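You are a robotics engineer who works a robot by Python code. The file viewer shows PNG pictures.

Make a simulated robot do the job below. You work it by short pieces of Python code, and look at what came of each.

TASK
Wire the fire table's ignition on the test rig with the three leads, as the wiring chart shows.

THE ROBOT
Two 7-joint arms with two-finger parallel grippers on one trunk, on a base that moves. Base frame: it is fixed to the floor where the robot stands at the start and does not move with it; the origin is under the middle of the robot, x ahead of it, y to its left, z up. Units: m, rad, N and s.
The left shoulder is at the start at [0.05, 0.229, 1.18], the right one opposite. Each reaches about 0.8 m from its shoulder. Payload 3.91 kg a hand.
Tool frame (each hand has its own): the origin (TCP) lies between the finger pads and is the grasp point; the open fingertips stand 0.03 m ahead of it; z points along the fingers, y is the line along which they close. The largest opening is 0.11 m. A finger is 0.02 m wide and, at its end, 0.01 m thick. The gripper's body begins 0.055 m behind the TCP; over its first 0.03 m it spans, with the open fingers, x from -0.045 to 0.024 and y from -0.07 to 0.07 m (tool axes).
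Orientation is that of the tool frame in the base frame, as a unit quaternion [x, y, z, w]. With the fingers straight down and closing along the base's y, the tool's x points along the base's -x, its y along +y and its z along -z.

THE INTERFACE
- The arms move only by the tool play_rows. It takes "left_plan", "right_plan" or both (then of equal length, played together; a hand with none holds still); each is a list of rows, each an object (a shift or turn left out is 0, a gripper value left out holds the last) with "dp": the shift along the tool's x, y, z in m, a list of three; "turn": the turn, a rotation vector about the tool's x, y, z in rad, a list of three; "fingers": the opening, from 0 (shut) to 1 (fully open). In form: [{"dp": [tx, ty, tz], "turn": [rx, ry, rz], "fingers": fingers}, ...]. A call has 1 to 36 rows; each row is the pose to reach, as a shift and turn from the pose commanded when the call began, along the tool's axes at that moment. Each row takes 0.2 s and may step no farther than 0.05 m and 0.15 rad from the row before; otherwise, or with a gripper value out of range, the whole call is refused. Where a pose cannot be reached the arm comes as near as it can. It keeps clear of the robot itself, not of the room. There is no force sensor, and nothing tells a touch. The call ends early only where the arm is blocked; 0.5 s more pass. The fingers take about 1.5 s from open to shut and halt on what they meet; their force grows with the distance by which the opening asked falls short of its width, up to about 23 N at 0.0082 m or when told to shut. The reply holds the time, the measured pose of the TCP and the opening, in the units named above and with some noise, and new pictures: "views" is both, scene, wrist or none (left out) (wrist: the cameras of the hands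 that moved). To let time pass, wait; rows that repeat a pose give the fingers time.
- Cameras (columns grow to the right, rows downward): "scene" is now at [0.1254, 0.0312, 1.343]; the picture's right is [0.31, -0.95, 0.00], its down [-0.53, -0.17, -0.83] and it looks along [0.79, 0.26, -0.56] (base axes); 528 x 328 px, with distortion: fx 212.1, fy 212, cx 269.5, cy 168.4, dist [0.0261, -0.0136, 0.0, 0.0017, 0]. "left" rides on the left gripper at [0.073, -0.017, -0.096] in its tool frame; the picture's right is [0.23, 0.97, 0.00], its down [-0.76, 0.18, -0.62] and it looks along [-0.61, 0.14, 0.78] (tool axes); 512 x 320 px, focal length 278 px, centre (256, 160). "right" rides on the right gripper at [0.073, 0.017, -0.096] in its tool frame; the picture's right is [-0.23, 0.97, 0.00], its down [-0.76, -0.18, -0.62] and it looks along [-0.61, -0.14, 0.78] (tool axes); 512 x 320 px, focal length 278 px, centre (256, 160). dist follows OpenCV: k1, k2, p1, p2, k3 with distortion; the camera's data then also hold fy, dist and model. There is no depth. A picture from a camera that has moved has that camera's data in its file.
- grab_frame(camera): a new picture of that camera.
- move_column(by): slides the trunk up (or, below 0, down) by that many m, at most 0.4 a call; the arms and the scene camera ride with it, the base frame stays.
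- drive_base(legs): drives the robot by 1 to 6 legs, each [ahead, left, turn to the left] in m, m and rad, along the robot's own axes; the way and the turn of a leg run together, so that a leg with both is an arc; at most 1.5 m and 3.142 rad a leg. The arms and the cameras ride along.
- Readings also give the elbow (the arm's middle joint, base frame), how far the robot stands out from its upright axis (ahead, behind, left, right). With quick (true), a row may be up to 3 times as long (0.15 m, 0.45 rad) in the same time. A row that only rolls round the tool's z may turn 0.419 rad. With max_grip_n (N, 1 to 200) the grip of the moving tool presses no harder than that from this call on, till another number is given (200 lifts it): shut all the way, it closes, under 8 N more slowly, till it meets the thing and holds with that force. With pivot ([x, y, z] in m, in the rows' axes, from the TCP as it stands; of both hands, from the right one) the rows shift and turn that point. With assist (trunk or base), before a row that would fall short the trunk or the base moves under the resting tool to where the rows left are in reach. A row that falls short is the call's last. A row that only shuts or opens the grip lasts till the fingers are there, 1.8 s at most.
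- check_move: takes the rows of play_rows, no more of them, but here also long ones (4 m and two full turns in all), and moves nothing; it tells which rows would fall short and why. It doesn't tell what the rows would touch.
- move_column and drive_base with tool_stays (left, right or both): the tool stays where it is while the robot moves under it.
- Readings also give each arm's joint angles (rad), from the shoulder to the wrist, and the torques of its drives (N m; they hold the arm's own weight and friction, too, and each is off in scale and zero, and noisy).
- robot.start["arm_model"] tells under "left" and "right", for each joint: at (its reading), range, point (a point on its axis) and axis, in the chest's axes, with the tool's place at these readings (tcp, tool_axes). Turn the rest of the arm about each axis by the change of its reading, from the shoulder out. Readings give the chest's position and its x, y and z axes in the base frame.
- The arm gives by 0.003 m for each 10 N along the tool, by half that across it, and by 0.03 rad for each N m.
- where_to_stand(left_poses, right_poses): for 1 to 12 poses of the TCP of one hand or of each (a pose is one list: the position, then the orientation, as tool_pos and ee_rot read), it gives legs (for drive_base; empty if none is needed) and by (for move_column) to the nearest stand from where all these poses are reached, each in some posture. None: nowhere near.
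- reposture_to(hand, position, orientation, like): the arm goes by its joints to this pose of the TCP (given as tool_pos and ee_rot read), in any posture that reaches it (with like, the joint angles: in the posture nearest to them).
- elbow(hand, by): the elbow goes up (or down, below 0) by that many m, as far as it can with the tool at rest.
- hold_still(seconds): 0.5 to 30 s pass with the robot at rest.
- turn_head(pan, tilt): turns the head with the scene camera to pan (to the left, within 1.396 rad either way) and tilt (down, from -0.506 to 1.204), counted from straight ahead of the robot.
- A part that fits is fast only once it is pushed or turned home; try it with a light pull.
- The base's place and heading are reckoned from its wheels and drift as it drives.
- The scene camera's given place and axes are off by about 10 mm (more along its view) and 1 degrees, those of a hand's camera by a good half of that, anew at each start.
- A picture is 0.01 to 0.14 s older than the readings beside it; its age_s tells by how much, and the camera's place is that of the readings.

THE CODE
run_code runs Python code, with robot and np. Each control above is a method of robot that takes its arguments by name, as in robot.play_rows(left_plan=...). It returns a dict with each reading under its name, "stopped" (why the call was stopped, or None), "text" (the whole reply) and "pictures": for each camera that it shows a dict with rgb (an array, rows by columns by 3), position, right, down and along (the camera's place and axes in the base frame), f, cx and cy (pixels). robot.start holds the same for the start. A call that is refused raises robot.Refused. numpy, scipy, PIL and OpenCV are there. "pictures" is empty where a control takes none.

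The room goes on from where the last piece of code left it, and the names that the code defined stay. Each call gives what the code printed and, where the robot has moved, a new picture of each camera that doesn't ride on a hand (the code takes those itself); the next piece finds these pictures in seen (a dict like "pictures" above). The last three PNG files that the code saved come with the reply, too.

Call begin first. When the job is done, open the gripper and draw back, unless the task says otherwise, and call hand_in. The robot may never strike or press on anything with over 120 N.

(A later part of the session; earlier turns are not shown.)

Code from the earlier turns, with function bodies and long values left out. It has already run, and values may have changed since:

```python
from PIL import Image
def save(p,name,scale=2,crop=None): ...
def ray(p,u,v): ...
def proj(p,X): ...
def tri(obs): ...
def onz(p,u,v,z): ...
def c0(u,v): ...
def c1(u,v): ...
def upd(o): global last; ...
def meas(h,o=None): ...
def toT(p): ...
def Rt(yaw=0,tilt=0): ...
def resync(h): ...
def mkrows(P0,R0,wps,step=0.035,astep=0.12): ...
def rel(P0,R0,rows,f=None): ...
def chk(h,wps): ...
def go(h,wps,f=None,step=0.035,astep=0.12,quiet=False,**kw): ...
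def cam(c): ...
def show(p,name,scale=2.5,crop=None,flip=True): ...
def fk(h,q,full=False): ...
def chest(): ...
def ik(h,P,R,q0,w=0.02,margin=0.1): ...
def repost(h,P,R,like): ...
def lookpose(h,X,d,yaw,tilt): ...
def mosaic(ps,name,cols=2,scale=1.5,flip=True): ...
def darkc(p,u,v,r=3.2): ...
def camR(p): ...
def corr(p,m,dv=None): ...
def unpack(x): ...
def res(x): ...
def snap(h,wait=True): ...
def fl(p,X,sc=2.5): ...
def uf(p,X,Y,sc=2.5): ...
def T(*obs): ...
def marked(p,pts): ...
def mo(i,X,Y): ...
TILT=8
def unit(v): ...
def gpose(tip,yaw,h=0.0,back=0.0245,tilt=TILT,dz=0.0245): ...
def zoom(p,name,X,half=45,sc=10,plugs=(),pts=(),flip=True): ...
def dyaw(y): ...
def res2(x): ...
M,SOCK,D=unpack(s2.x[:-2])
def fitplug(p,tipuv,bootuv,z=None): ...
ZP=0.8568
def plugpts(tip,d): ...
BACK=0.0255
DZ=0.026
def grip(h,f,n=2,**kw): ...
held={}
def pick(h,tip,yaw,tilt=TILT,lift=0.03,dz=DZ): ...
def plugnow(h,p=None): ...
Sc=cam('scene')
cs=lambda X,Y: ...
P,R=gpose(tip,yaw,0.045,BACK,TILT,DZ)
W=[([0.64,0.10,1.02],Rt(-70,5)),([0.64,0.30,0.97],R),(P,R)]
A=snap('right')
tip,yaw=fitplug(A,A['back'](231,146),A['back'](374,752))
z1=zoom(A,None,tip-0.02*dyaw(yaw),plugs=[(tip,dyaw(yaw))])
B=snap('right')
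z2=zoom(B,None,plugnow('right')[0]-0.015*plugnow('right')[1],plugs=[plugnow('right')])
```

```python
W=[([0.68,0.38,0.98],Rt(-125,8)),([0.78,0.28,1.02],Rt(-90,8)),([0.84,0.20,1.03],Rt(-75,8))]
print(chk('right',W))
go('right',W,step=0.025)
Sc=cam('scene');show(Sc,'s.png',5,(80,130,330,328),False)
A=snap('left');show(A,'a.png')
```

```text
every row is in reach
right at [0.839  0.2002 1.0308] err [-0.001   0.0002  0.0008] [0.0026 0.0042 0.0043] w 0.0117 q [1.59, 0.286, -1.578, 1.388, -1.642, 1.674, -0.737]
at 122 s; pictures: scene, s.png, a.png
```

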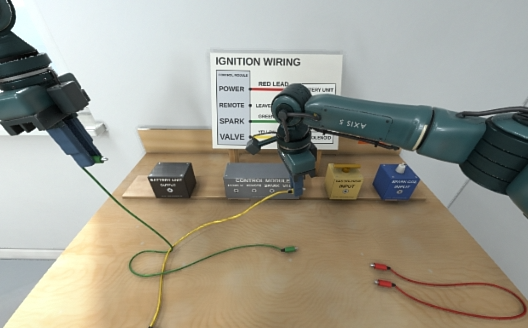

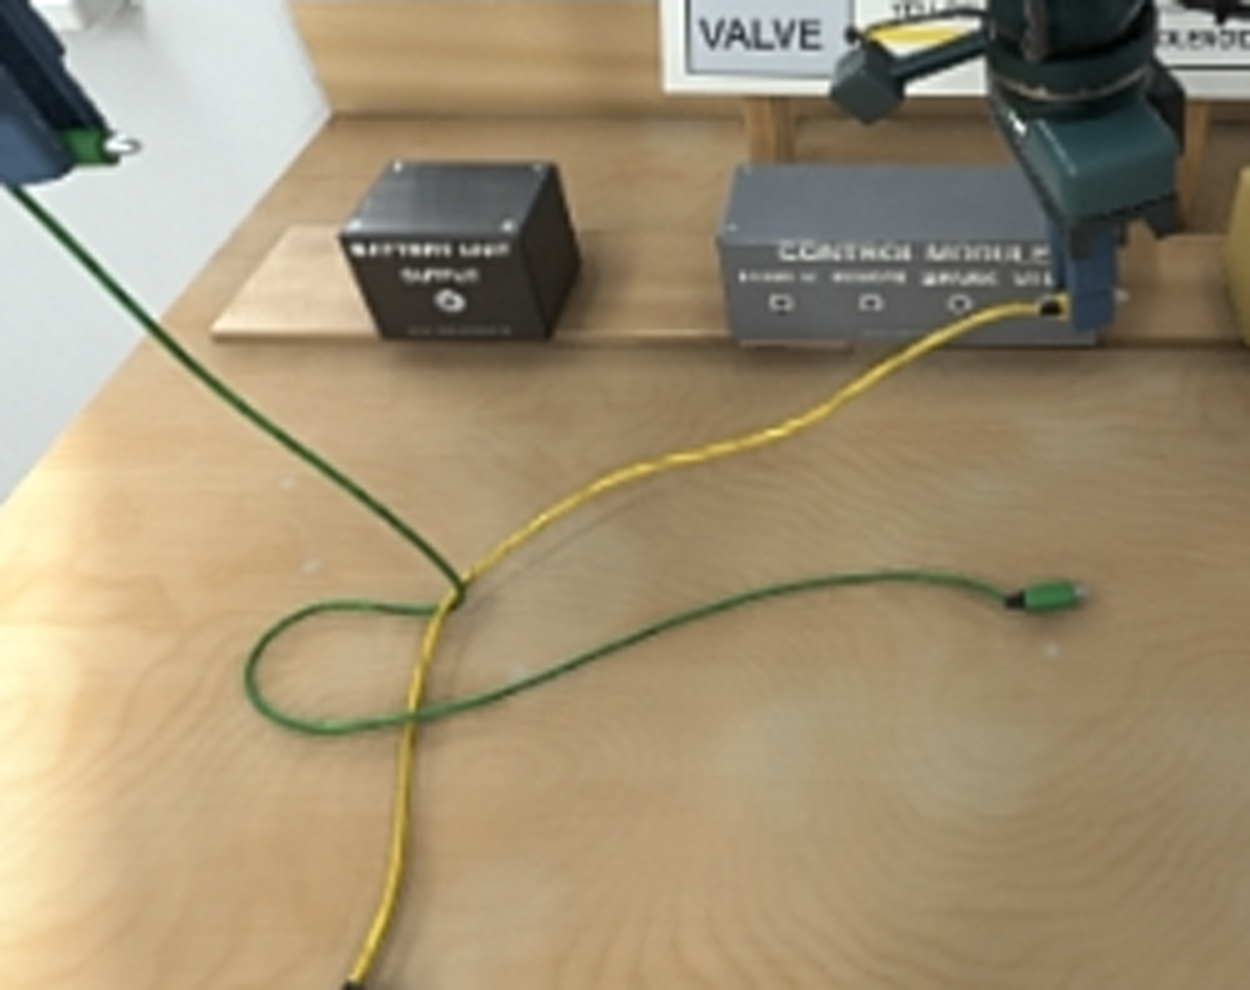

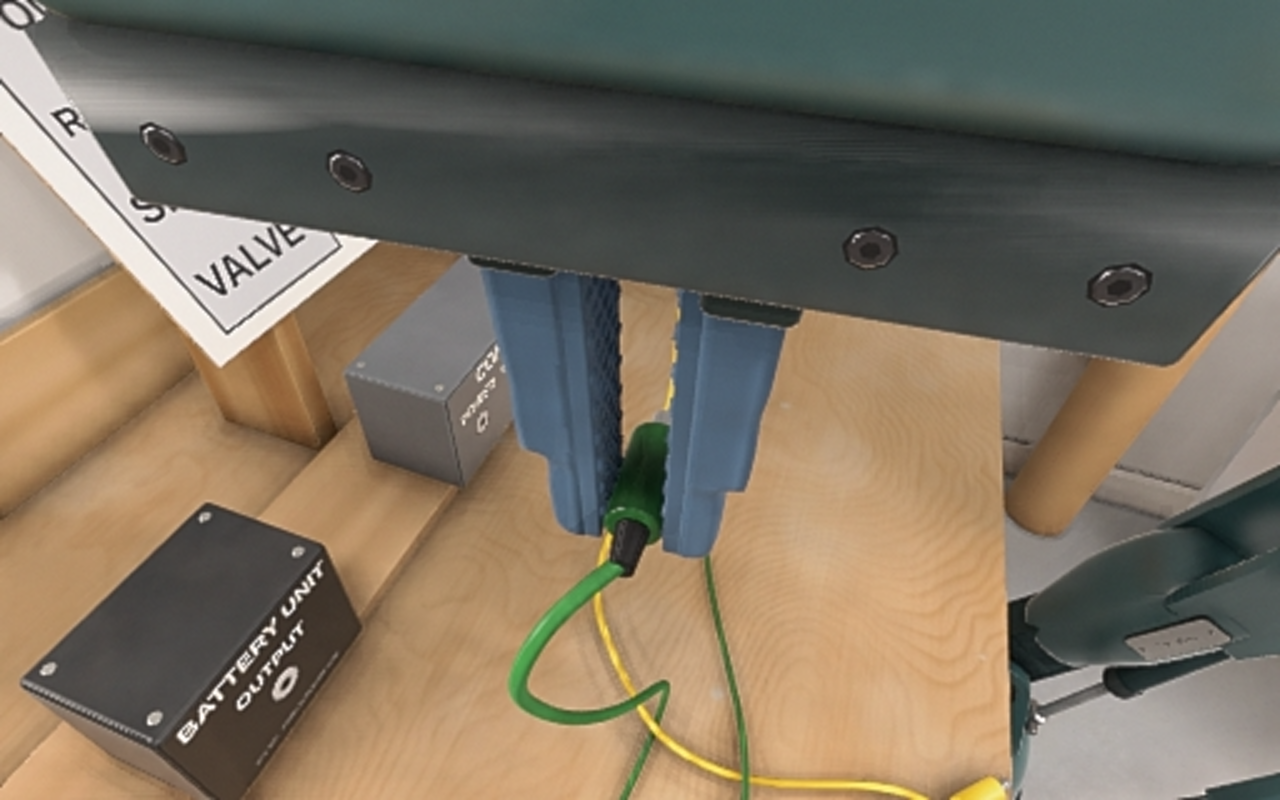

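```python
go('right',([0.84,0.14,1.05],Rt(-75,8)),step=0.02)
go('left',([0.69,0.47,1.10],Rt(-100,8)),step=0.025)
go('right',([0.84,0.06,1.08],Rt(-75,8)),step=0.02)
o=robot.turn_head(pan=0.0,tilt=0.72)
Sc=cam('scene');show(Sc,'s.png',5,(80,130,330,328),False)
```

```text
right at [0.8413 0.1399 1.0523] err [ 0.0013 -0.0001  0.0023] [0.0026 0.0042 0.0043] w 0.0117 q [1.621, 0.45, -1.56, 1.485, -1.625, 1.703, -0.805]
left at [0.6901 0.4704 1.0994] err [ 0.0001  0.0004 -0.0006] [ 0.003  -0.0042  0.0016] w 0.0121 q [1.567, 1.04, -1.297, 2.14, 1.798, -1.688, -0.618]
right at [0.8425 0.0612 1.0808] err [0.0025 0.0012 0.0008] [0.0027 0.0014 0.0045] w 0.0117 q [1.669, 0.648, -1.534, 1.545, -1.606, 1.749, -0.944]
at 128 s; pictures: scene, s.png
```

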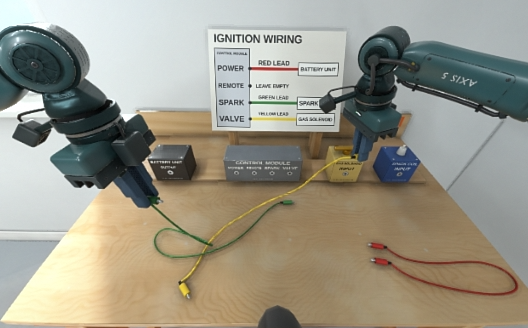

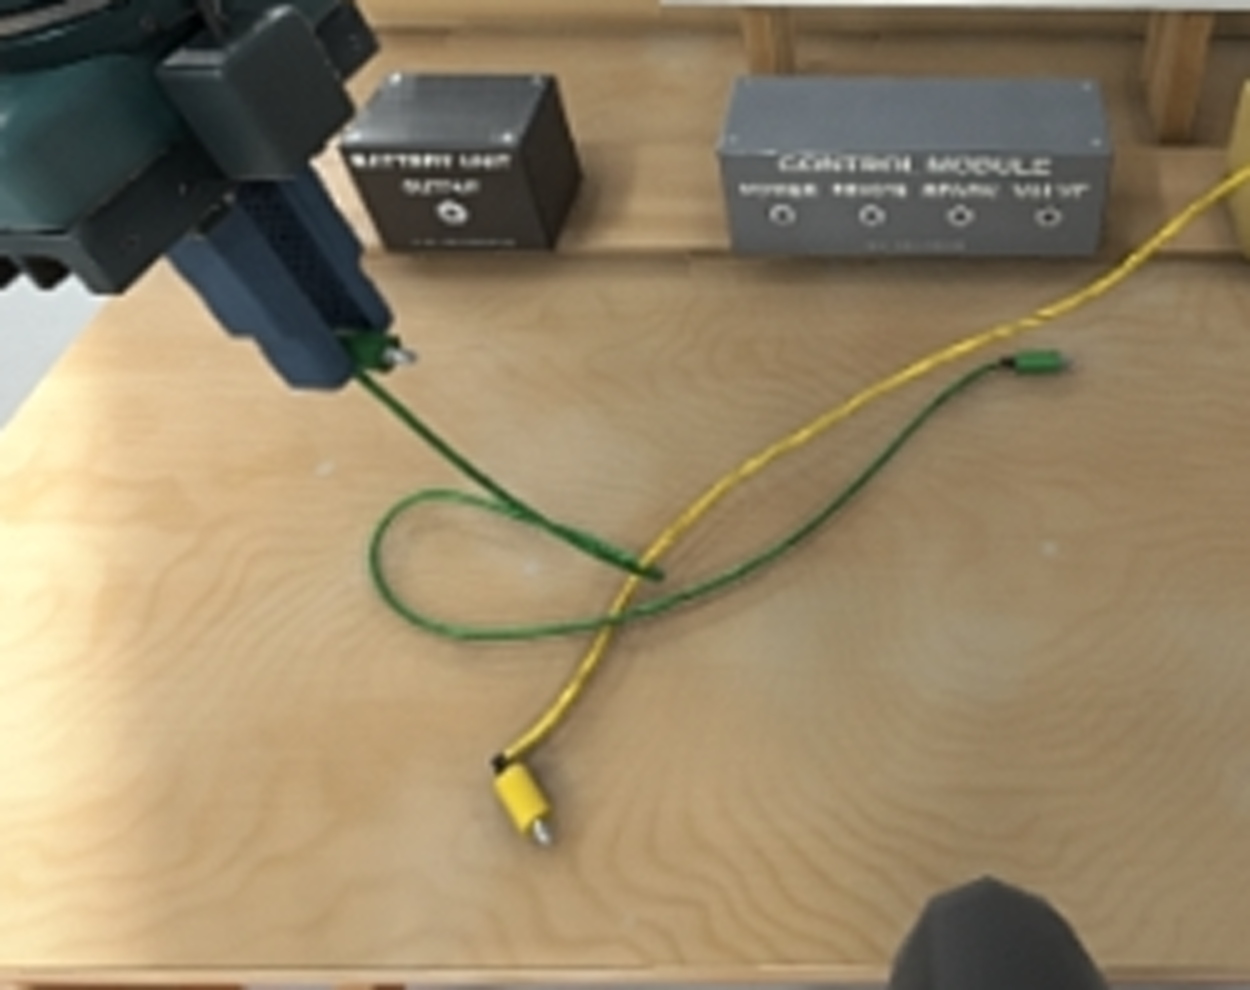

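```python
go('left',([0.67,0.45,1.08],Rt(-100,8)),step=0.02)
go('right',([0.83,-0.08,1.10],Rt(-70,8)),step=0.015)
Sc=cam('scene');show(Sc,'s.png',5,(120,130,370,328),False)
```

```text
left at [0.6698 0.451  1.0789] err [-0.0002  0.001  -0.0011] [ 0.0047 -0.0029  0.0043] w 0.0121 q [1.529, 1.021, -1.319, 2.225, 1.754, -1.637, -0.527]
right at [ 0.8328 -0.0816  1.0986] err [ 0.0028 -0.0016 -0.0014] [-0.0001 -0.0001  0.0008] w 0.0117 q [1.693, 0.967, -1.508, 1.569, -1.637, 1.768, -1.328]
at 131 s; pictures: scene, s.png
```

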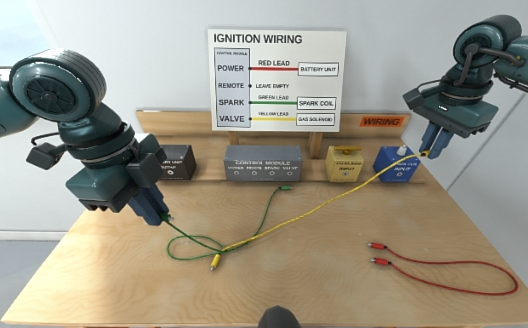

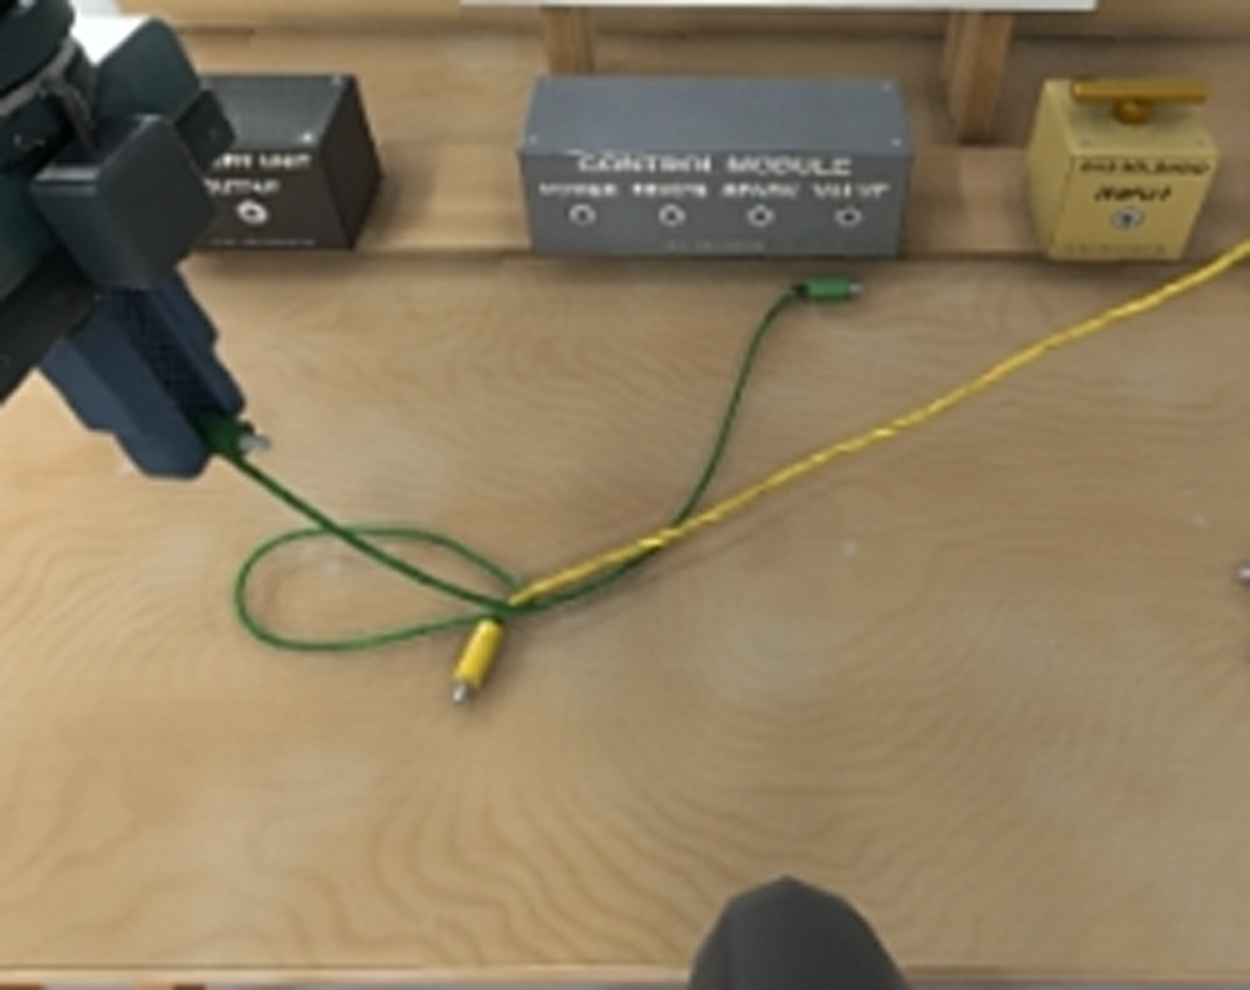

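```python
go('right',([0.78,-0.15,1.14],Rt(-80,8)),step=0.012)
Sc=cam('scene');show(Sc,'s.png',5,(120,130,370,328),False)
A=snap('left');show(A,'a.png')
```

```text
right at [ 0.7814 -0.1493  1.1393] err [ 0.0014  0.0007 -0.0007] [0.004  0.0009 0.0033] w 0.0117 q [1.765, 1.169, -1.457, 1.642, -1.606, 1.895, -1.29]
at 134 s; pictures: scene, s.png, a.png
```

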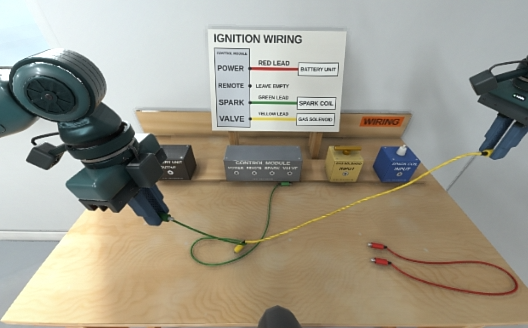

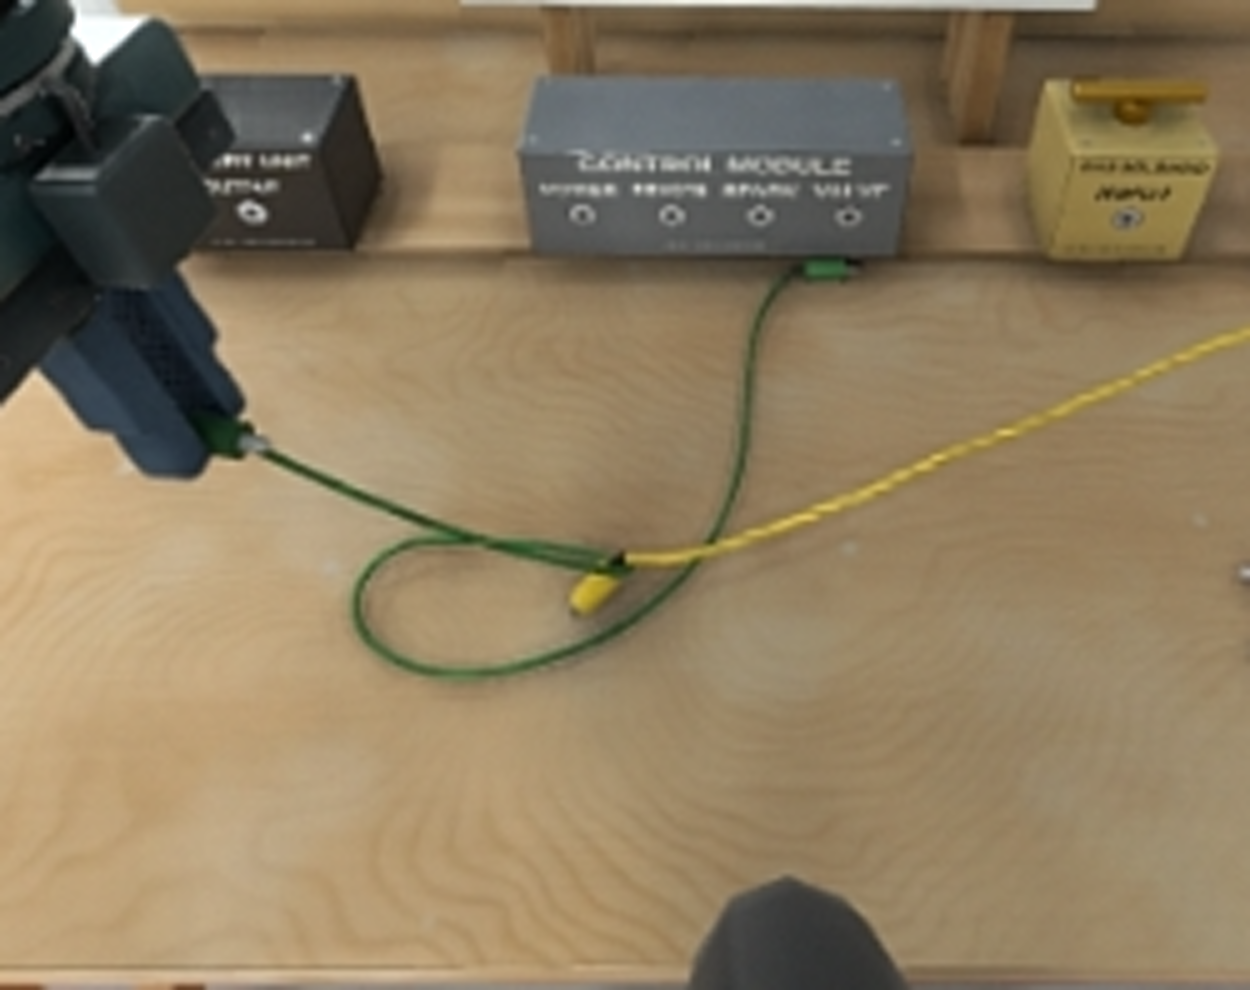

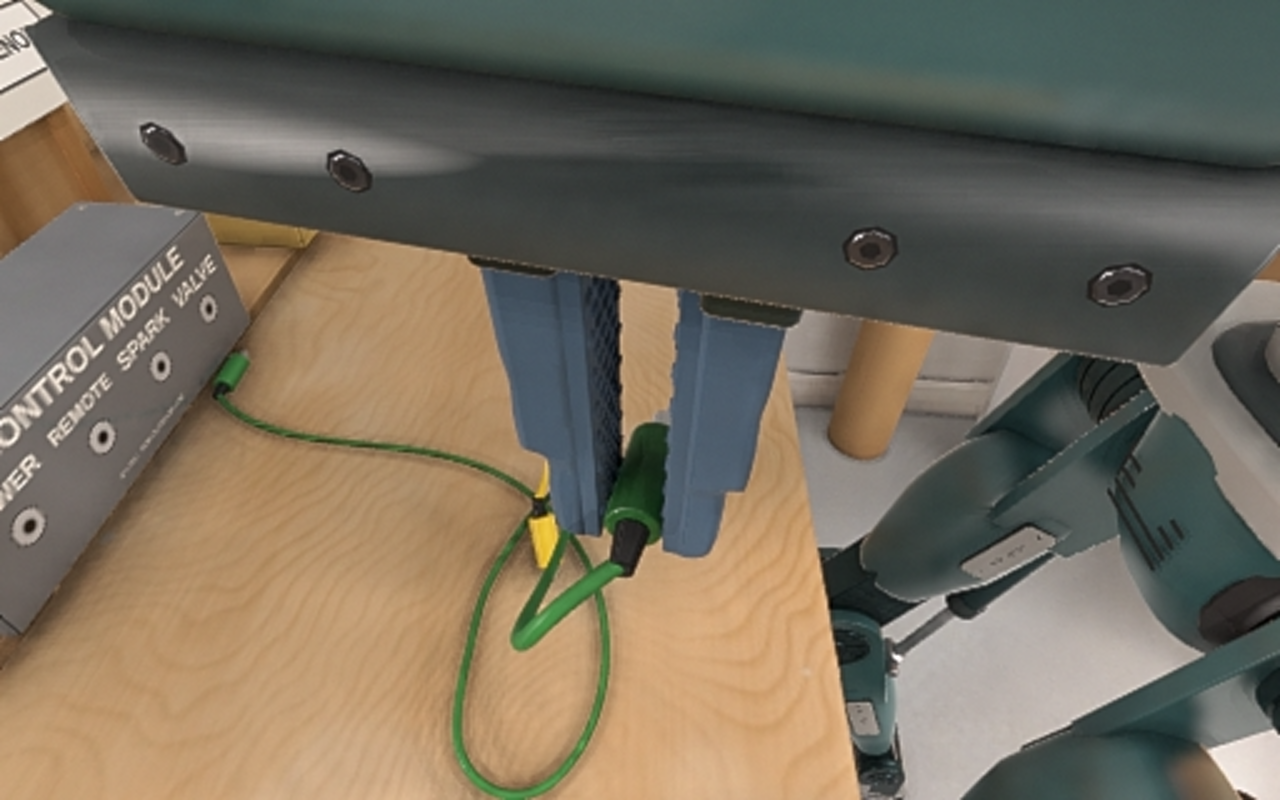

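```python
go('right',([0.77,-0.25,1.03],Rt(-85,8)),step=0.012)
Sc=cam('scene');show(Sc,'s.png',5,(120,130,370,328),False)
```

```text
right at [ 0.7708 -0.2493  1.0301] err [0.0008 0.0007 0.0001] [0.0023 0.0006 0.0055] w 0.0117 q [1.552, 1.333, -1.531, 1.527, -1.712, 1.607, -1.466]
at 137 s; pictures: scene, s.png
```

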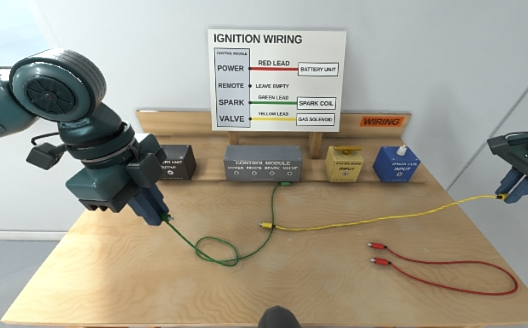

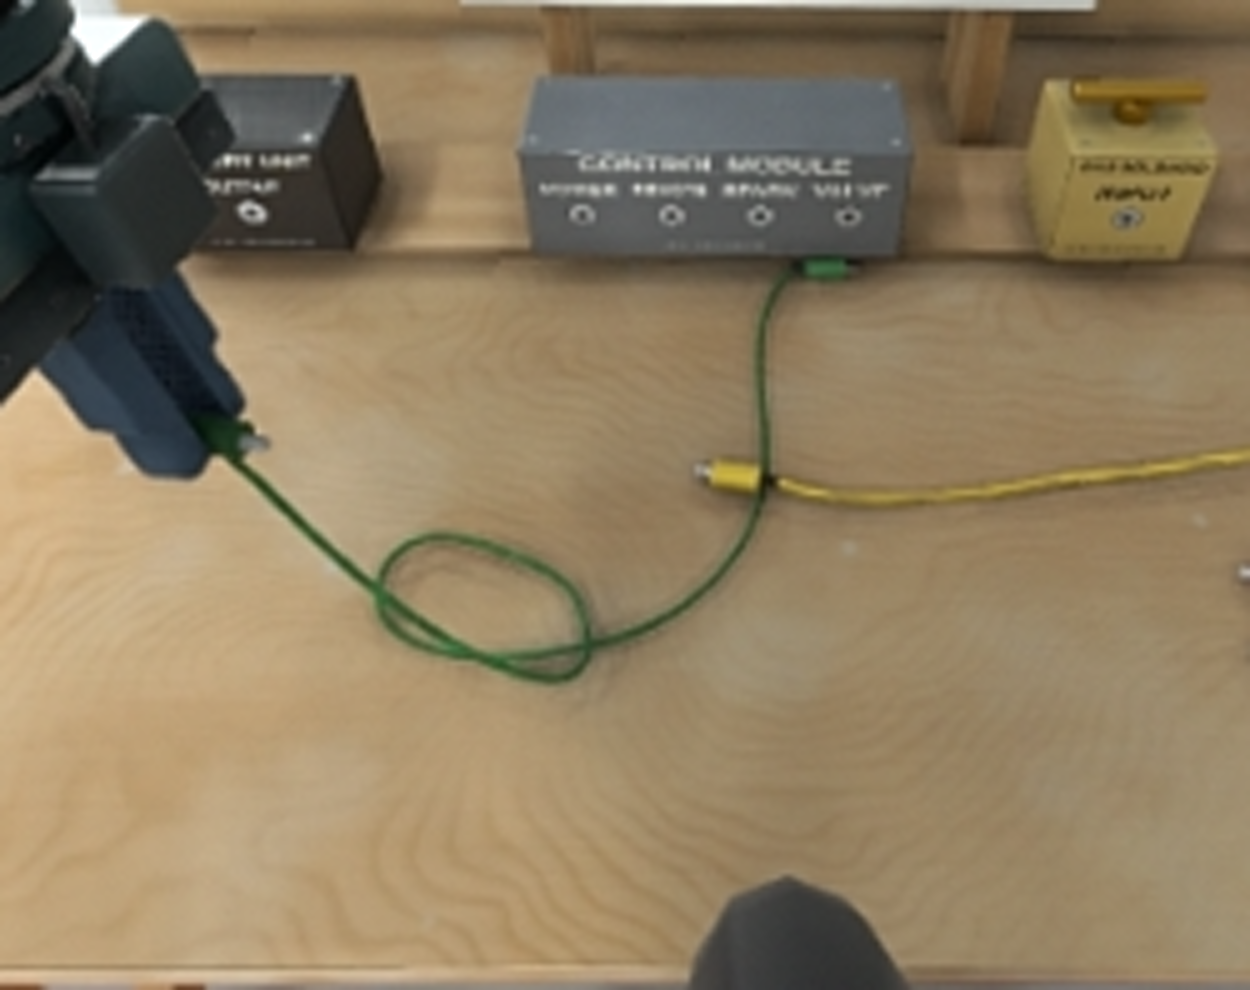

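```python
go('right',([0.76,-0.31,1.0],Rt(-85,8)),step=0.012)
W=[([0.70,0.52,1.10],Rt(-30,8)),([0.70,0.60,1.12],Rt(40,8)),([0.68,0.68,1.13],Rt(60,8))]
print(chk('left',W))
go('left',W,step=0.02,astep=0.1)
Sc=cam('scene');show(Sc,'s.png',4,(40,110,370,328),False)
```

```text
right at [ 0.7627 -0.3109  0.9989] err [ 0.0027 -0.0009 -0.0011] [0.0022 0.0007 0.0071] w 0.0117 q [1.482, 1.372, -1.541, 1.374, -1.712, 1.501, -1.648]
every row is in reach
left at [0.6798 0.6828 1.1296] err [-0.0002  0.0028 -0.0004] [-0.001  -0.0012 -0.0042] w 0.0121 q [1.573, 1.484, -1.208, 2.037, 1.595, -1.897, 1.574]
at 146 s; pictures: scene, s.png
```

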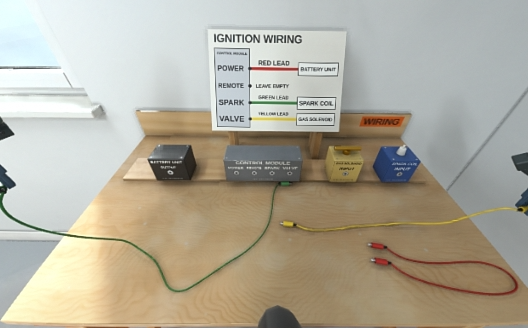

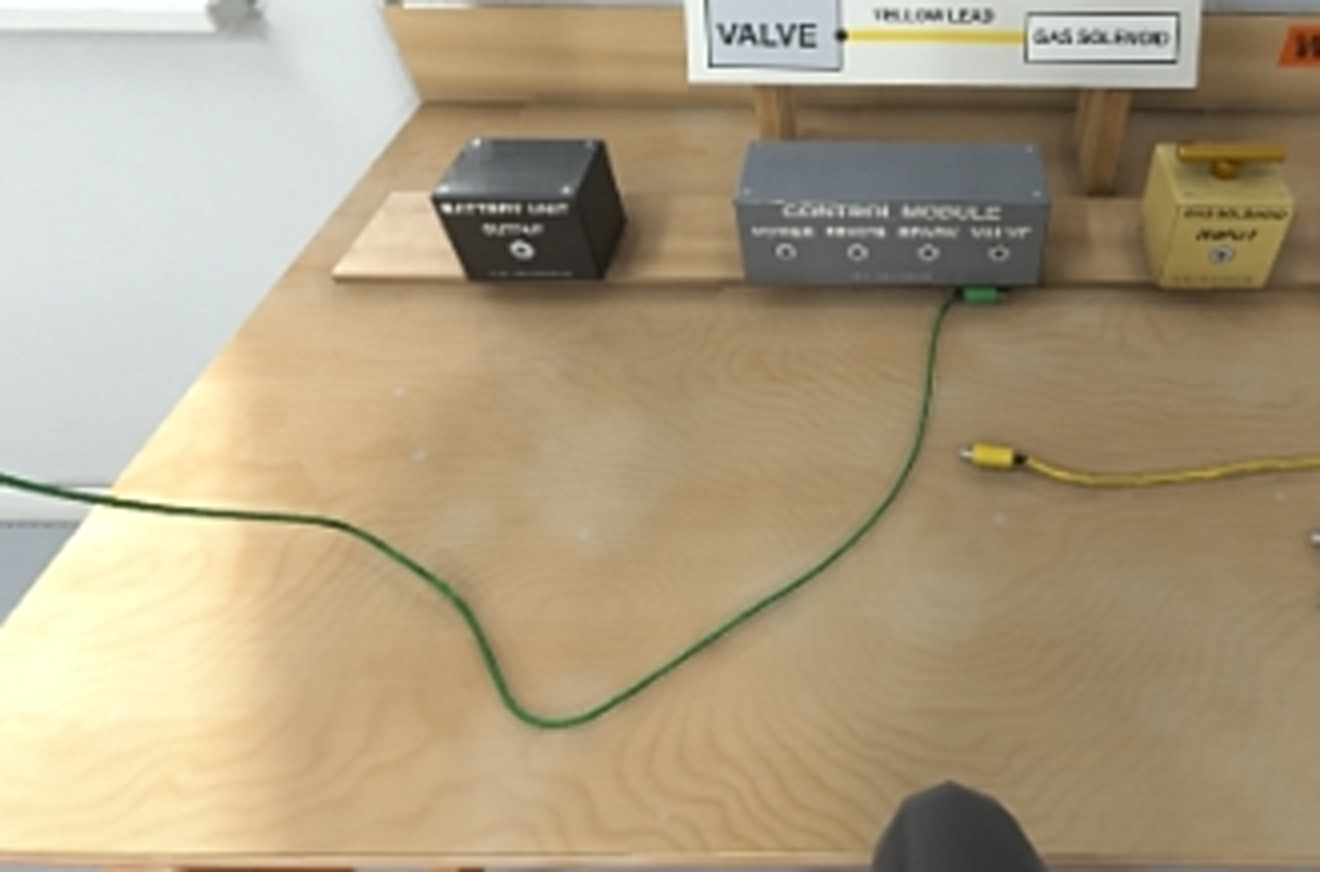

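```python
def place(h,tipxy,yaw,tilt=TILT,via=(),up=0.06):
    R=Rt(yaw,tilt);P=np.array([tipxy[0],tipxy[1],ZP])-R@held[h][0]
    if not go(h,list(via)+[(P+[0,0,0.03],R)],step=0.025): return
    go(h,(P+[0,0,0.0005],R),step=0.008)
    grip(h,0.3)
    go(h,(P+[0,0,up],R),step=0.02)
held['left']=(np.array([-0.027,0,0.028]),held['left'][1])
place('left',(0.78,0.72),50)
A=snap('left');show(A,'a.png')
```

```text
left at [0.7605 0.6978 0.912 ] err [0.0002 0.0013 0.0012] [-0.0005 -0.0025 -0.0022] w 0.0121 q [1.283, 1.293, -1.569, 1.726, 1.307, -1.276, 1.353]
left at [0.7595 0.6967 0.8817] err [-0.0009  0.0002  0.0004] [-0.0026 -0.0033  0.0021] w 0.0121 q [1.225, 1.267, -1.587, 1.686, 1.279, -1.208, 1.361]
left width 0.0325 None
left at [0.761  0.6981 0.9419] err [0.0007 0.0016 0.0011] [-0.0026 -0.0033  0.0021] w 0.0325 q [1.309, 1.316, -1.508, 1.756, 1.333, -1.358, 1.339]
at 152 s; pictures: scene, a.png
```

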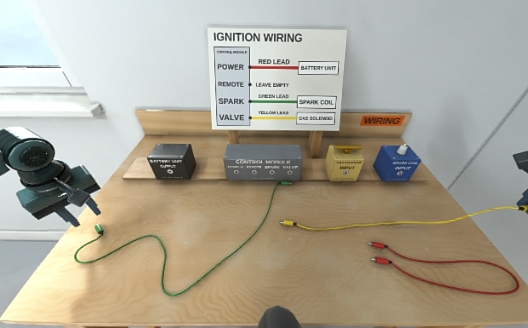

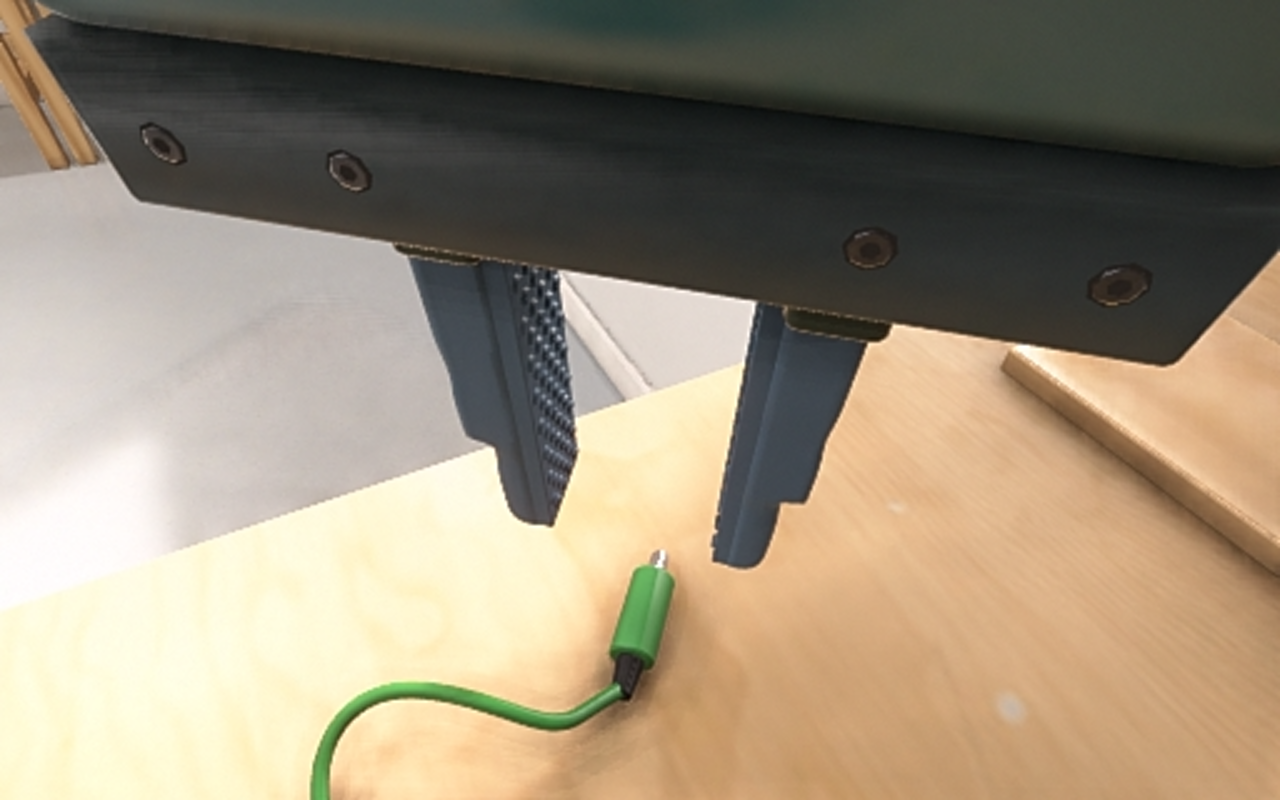

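```python
Sc=cam('scene')
print(onz(Sc,274,195,0.853),onz(Sc,272,205,0.853),onz(Sc,285,183,0.857))
W=[([0.76,0.62,1.0],Rt(20,5)),([0.84,0.30,0.98],Rt(0,0)),([0.865,0.26,0.93],Rt(0,0))]
print(chk('left',W));go('left',W,f=0.3)
A=snap('left');show(A,'a.png')
```

```text
[0.8986 0.25   0.853 ] [0.8586 0.2564 0.853 ] [0.9482 0.213  0.857 ]
every row is in reach
left at [0.8667 0.2613 0.9319] err [0.0017 0.0013 0.0019] [0.0002 0.002  0.0013] w 0.0325 q [1.353, 0.07, -1.511, 1.026, 1.363, -1.499, 0.951]
at 157 s; pictures: scene, a.png
```

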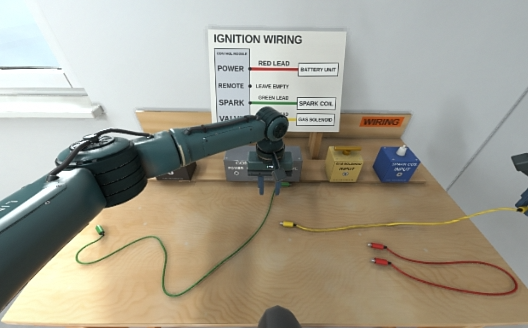

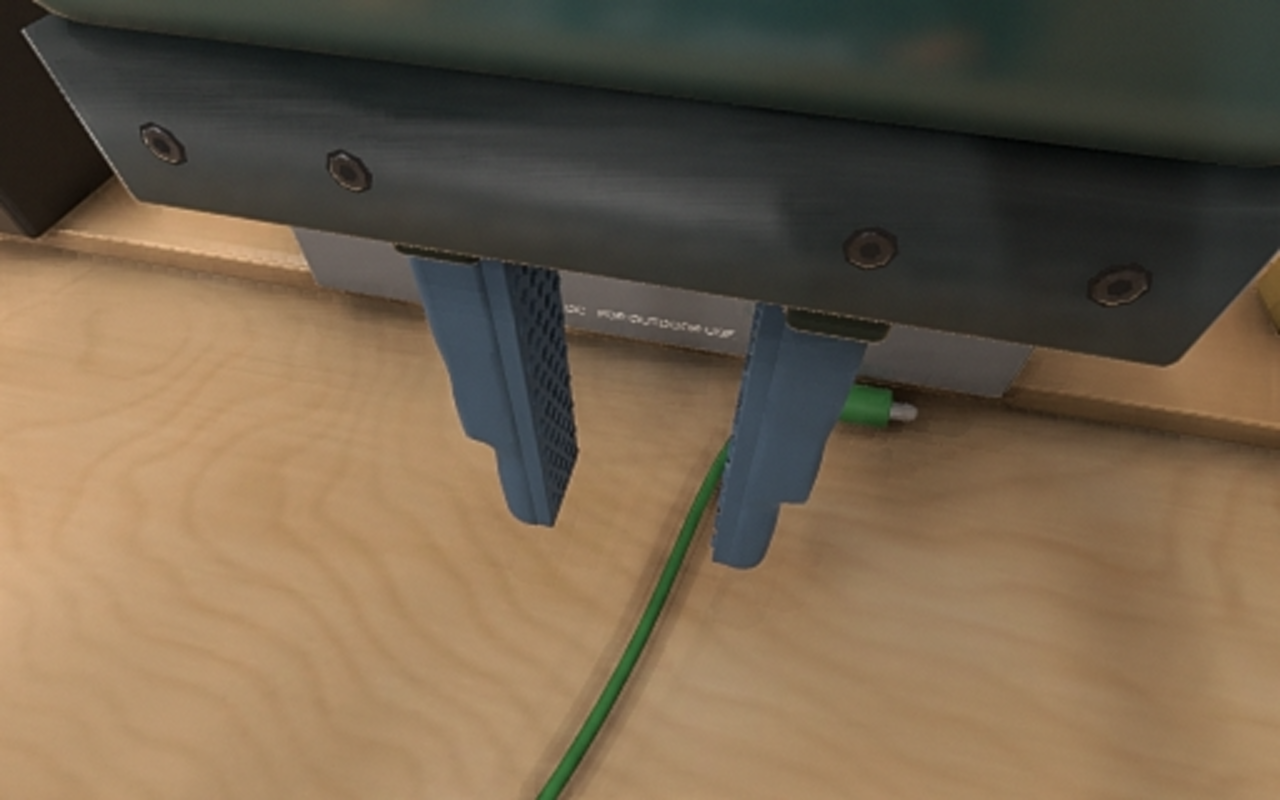

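```python
c=[onz(*uf(A,*a),0.853) for a in [(690,528),(660,595),(630,660)]];print(c)
d=unit(c[0]-c[2]);yaw=np.degrees(np.arctan2(d[1],d[0]));print(yaw)
R=Rt(yaw,0);P=np.array([c[1][0],c[1][1],0.8805])
go('left',(P+[0,0,0.015],R));go('left',(P,R),step=0.008)
grip('left',0.01)
go('left',(P+[-0.01,0,0.015],R),step=0.01)
A=snap('left');show(A,'a.png')
```

```text
[array([0.8907, 0.2534, 0.853 ]), array([0.8687, 0.2577, 0.853 ]), array([0.8499, 0.2616, 0.853 ])]
-11.389808534705105
left at [0.8698 0.2603 0.8962] err [0.0011 0.0026 0.0007] [ 0.0004  0.002  -0.0042] w 0.0325 q [1.3, 0.035, -1.536, 0.946, 1.337, -1.436, 0.714]
left at [0.8695 0.2588 0.8813] err [0.0008 0.0011 0.0008] [ 0.0004  0.002  -0.0022] w 0.0325 q [1.276, 0.023, -1.541, 0.915, 1.323, -1.412, 0.702]
left width 0.0032 None
left at [0.8584 0.2581 0.8959] err [-0.0004  0.0004  0.0004] [ 0.0004  0.002  -0.0022] w 0.0032 q [1.312, 0.07, -1.566, 1.028, 1.356, -1.429, 0.768]
at 161 s; pictures: scene, a.png
```

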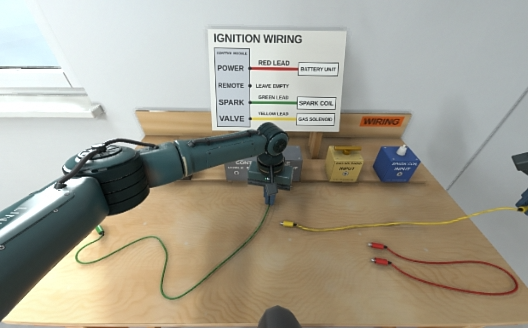

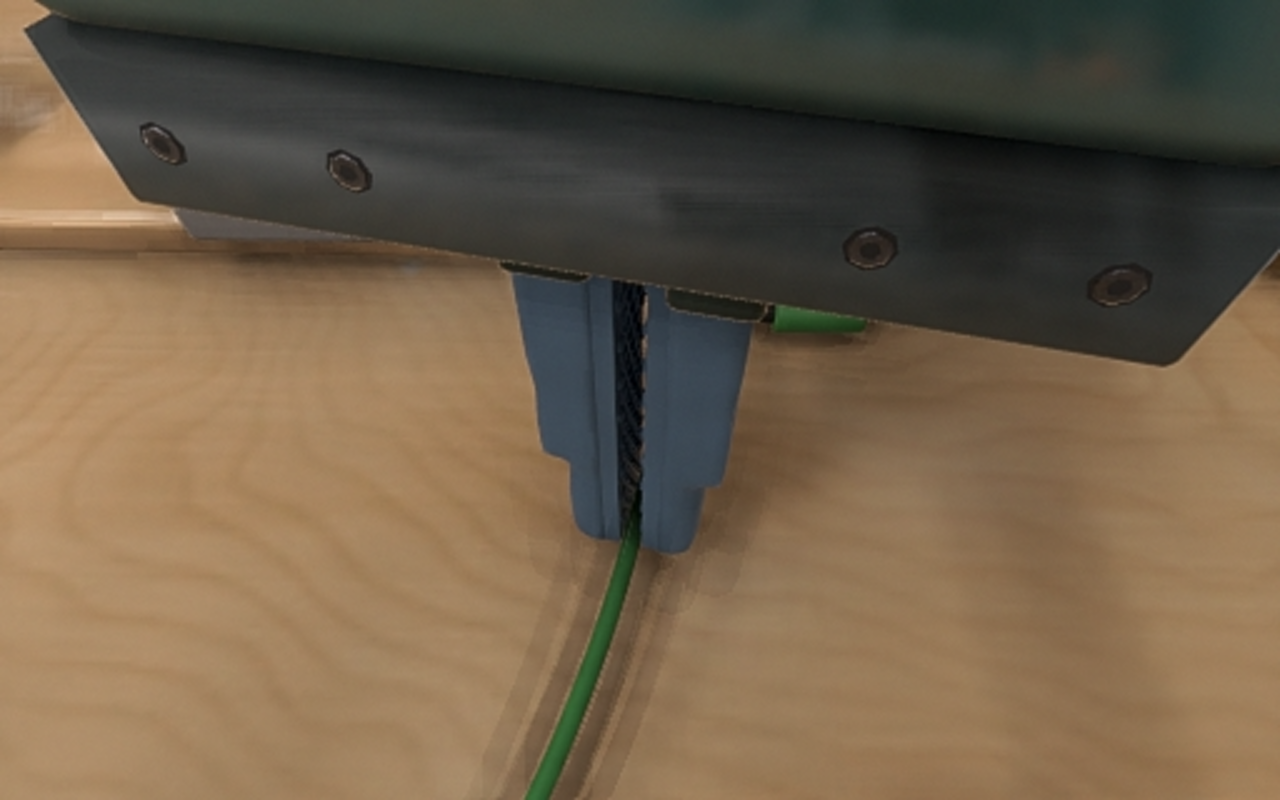

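```python
go('left',[([0.83,0.33,0.90],Rt(-20,0)),([0.79,0.42,0.895],Rt(-25,0))],step=0.015)
go('left',([0.785,0.425,0.882],Rt(-25,0)),step=0.008)
grip('left',0.3)
go('left',([0.76,0.50,1.02],Rt(-25,0)),step=0.03,f=0.3)
A=snap('left');show(A,'a.png')
```

```text
left at [0.7918 0.4209 0.8959] err [0.0018 0.0009 0.0009] [ 0.      0.     -0.0012] w 0.0032 q [1.283, 0.651, -1.583, 1.66, 1.325, -1.407, 0.586]
left at [0.7852 0.4256 0.8813] err [ 0.0002  0.0006 -0.0007] [ 0.      0.     -0.0012] w 0.0032 q [1.279, 0.667, -1.618, 1.672, 1.316, -1.368, 0.593]
left width 0.0333 None
left at [0.7607 0.5001 1.0225] err [0.0007 0.0001 0.0025] [-0.0025 -0.0013 -0.0012] w 0.0333 q [1.477, 0.953, -1.454, 1.906, 1.532, -1.625, 0.506]
at 168 s; pictures: scene, a.png
```

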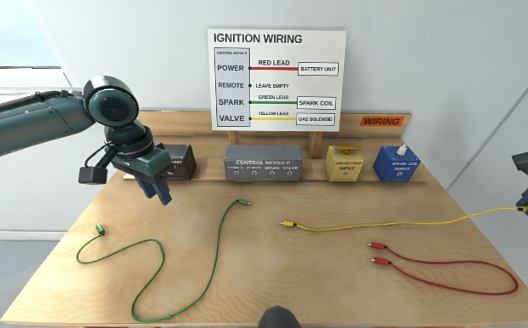

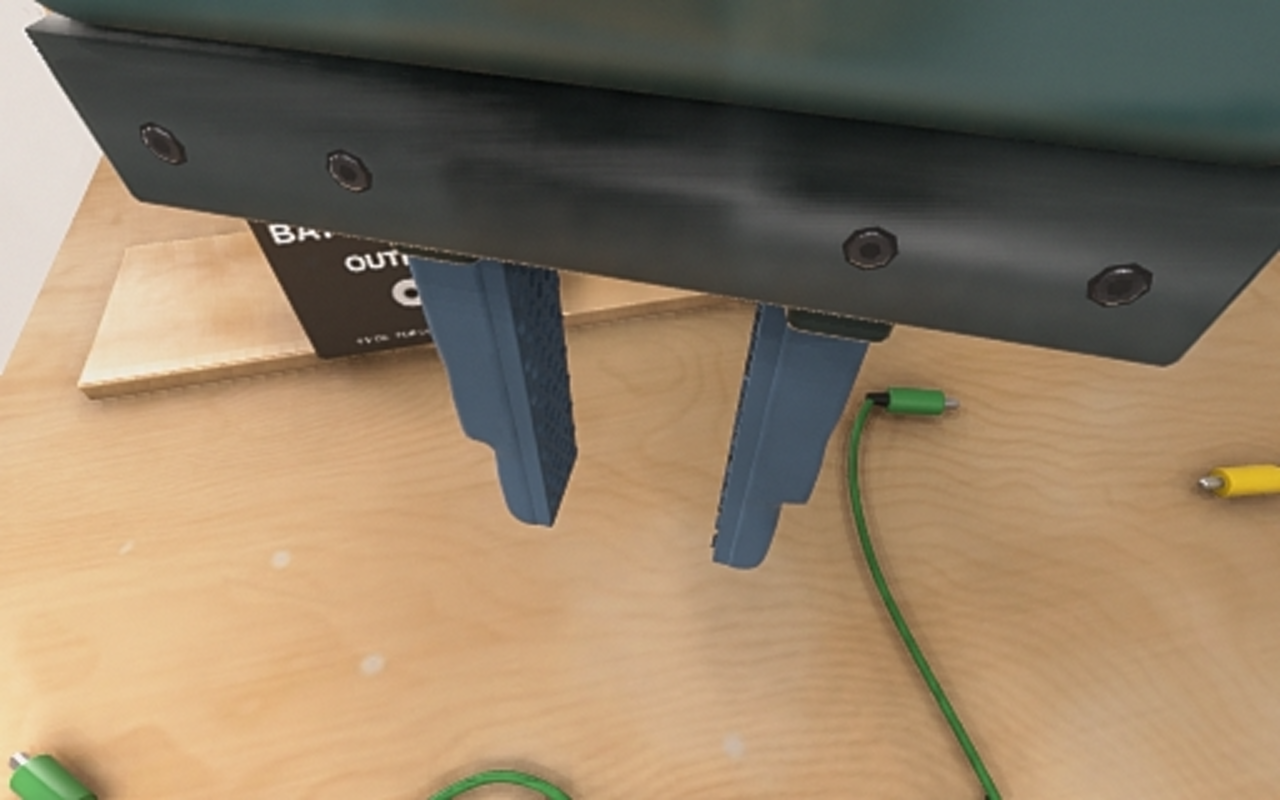

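```python
YAW=0.72
def ppose(h,tip,yaw=YAW,pitch=0):
    d=held[h][1];tl=np.degrees(np.arctan2(d[2],-d[0]))+pitch
    R=Rt(yaw,tl);return np.array(tip)-R@held[h][0],R
def sp(n,gap,dy=0,dz=0): return SOCK[n]-gap*dyaw(YAW)+np.array([0,dy,dz])
W=[([0.77,-0.18,1.10],Rt(-60,8)),([0.80,0.0,1.12],Rt(-15,8)),ppose('right',sp('sol',0.07,0.03,0.10))]
print(chk('right',W));go('right',W,step=0.025)
X=plugnow('right')[0]-0.02*dyaw(0)
P,R=lookpose('left',X+[0,0,0.0],0.27,-98,40);print(X,P)
W=[([0.80,0.35,1.06],Rt(-70,20)),(P,R)];print(chk('left',W))
```

```text
every row is in reach
right at [0.8563 0.0518 1.0269] err [0.0018 0.0002 0.0007] [0.0022 0.0002 0.0097] w 0.0117 q [1.473, 0.745, -1.424, 1.604, -1.742, 1.557, -2.309]
[0.8659 0.0525 1.0002] [0.8653 0.1979 1.029 ]
every row is in reach
at 173 s; pictures: scene
```

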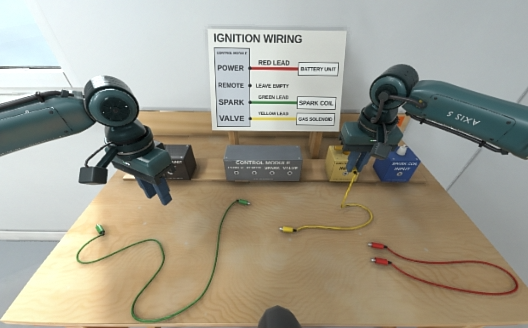

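```python
go('left',W,f=0.7)
Lp=snap('left');Rp=snap('right',False)
show(Lp,'a.png')
z1=zoom(Lp,None,X,plugs=[plugnow('right')]);z2=zoom(Rp,None,plugnow('right')[0]-0.02*dyaw(0),plugs=[plugnow('right')])
Image.fromarray(np.hstack([z1,z2])).save('b.png')
```

```text
left at [0.8673 0.1985 1.0299] err [0.002  0.0006 0.0009] [-0.0007  0.0009 -0.0034] w 0.0771 q [1.319, 0.19, -1.243, 1.117, 1.763, -1.251, -0.911]
at 176 s; pictures: scene, a.png, b.png
```

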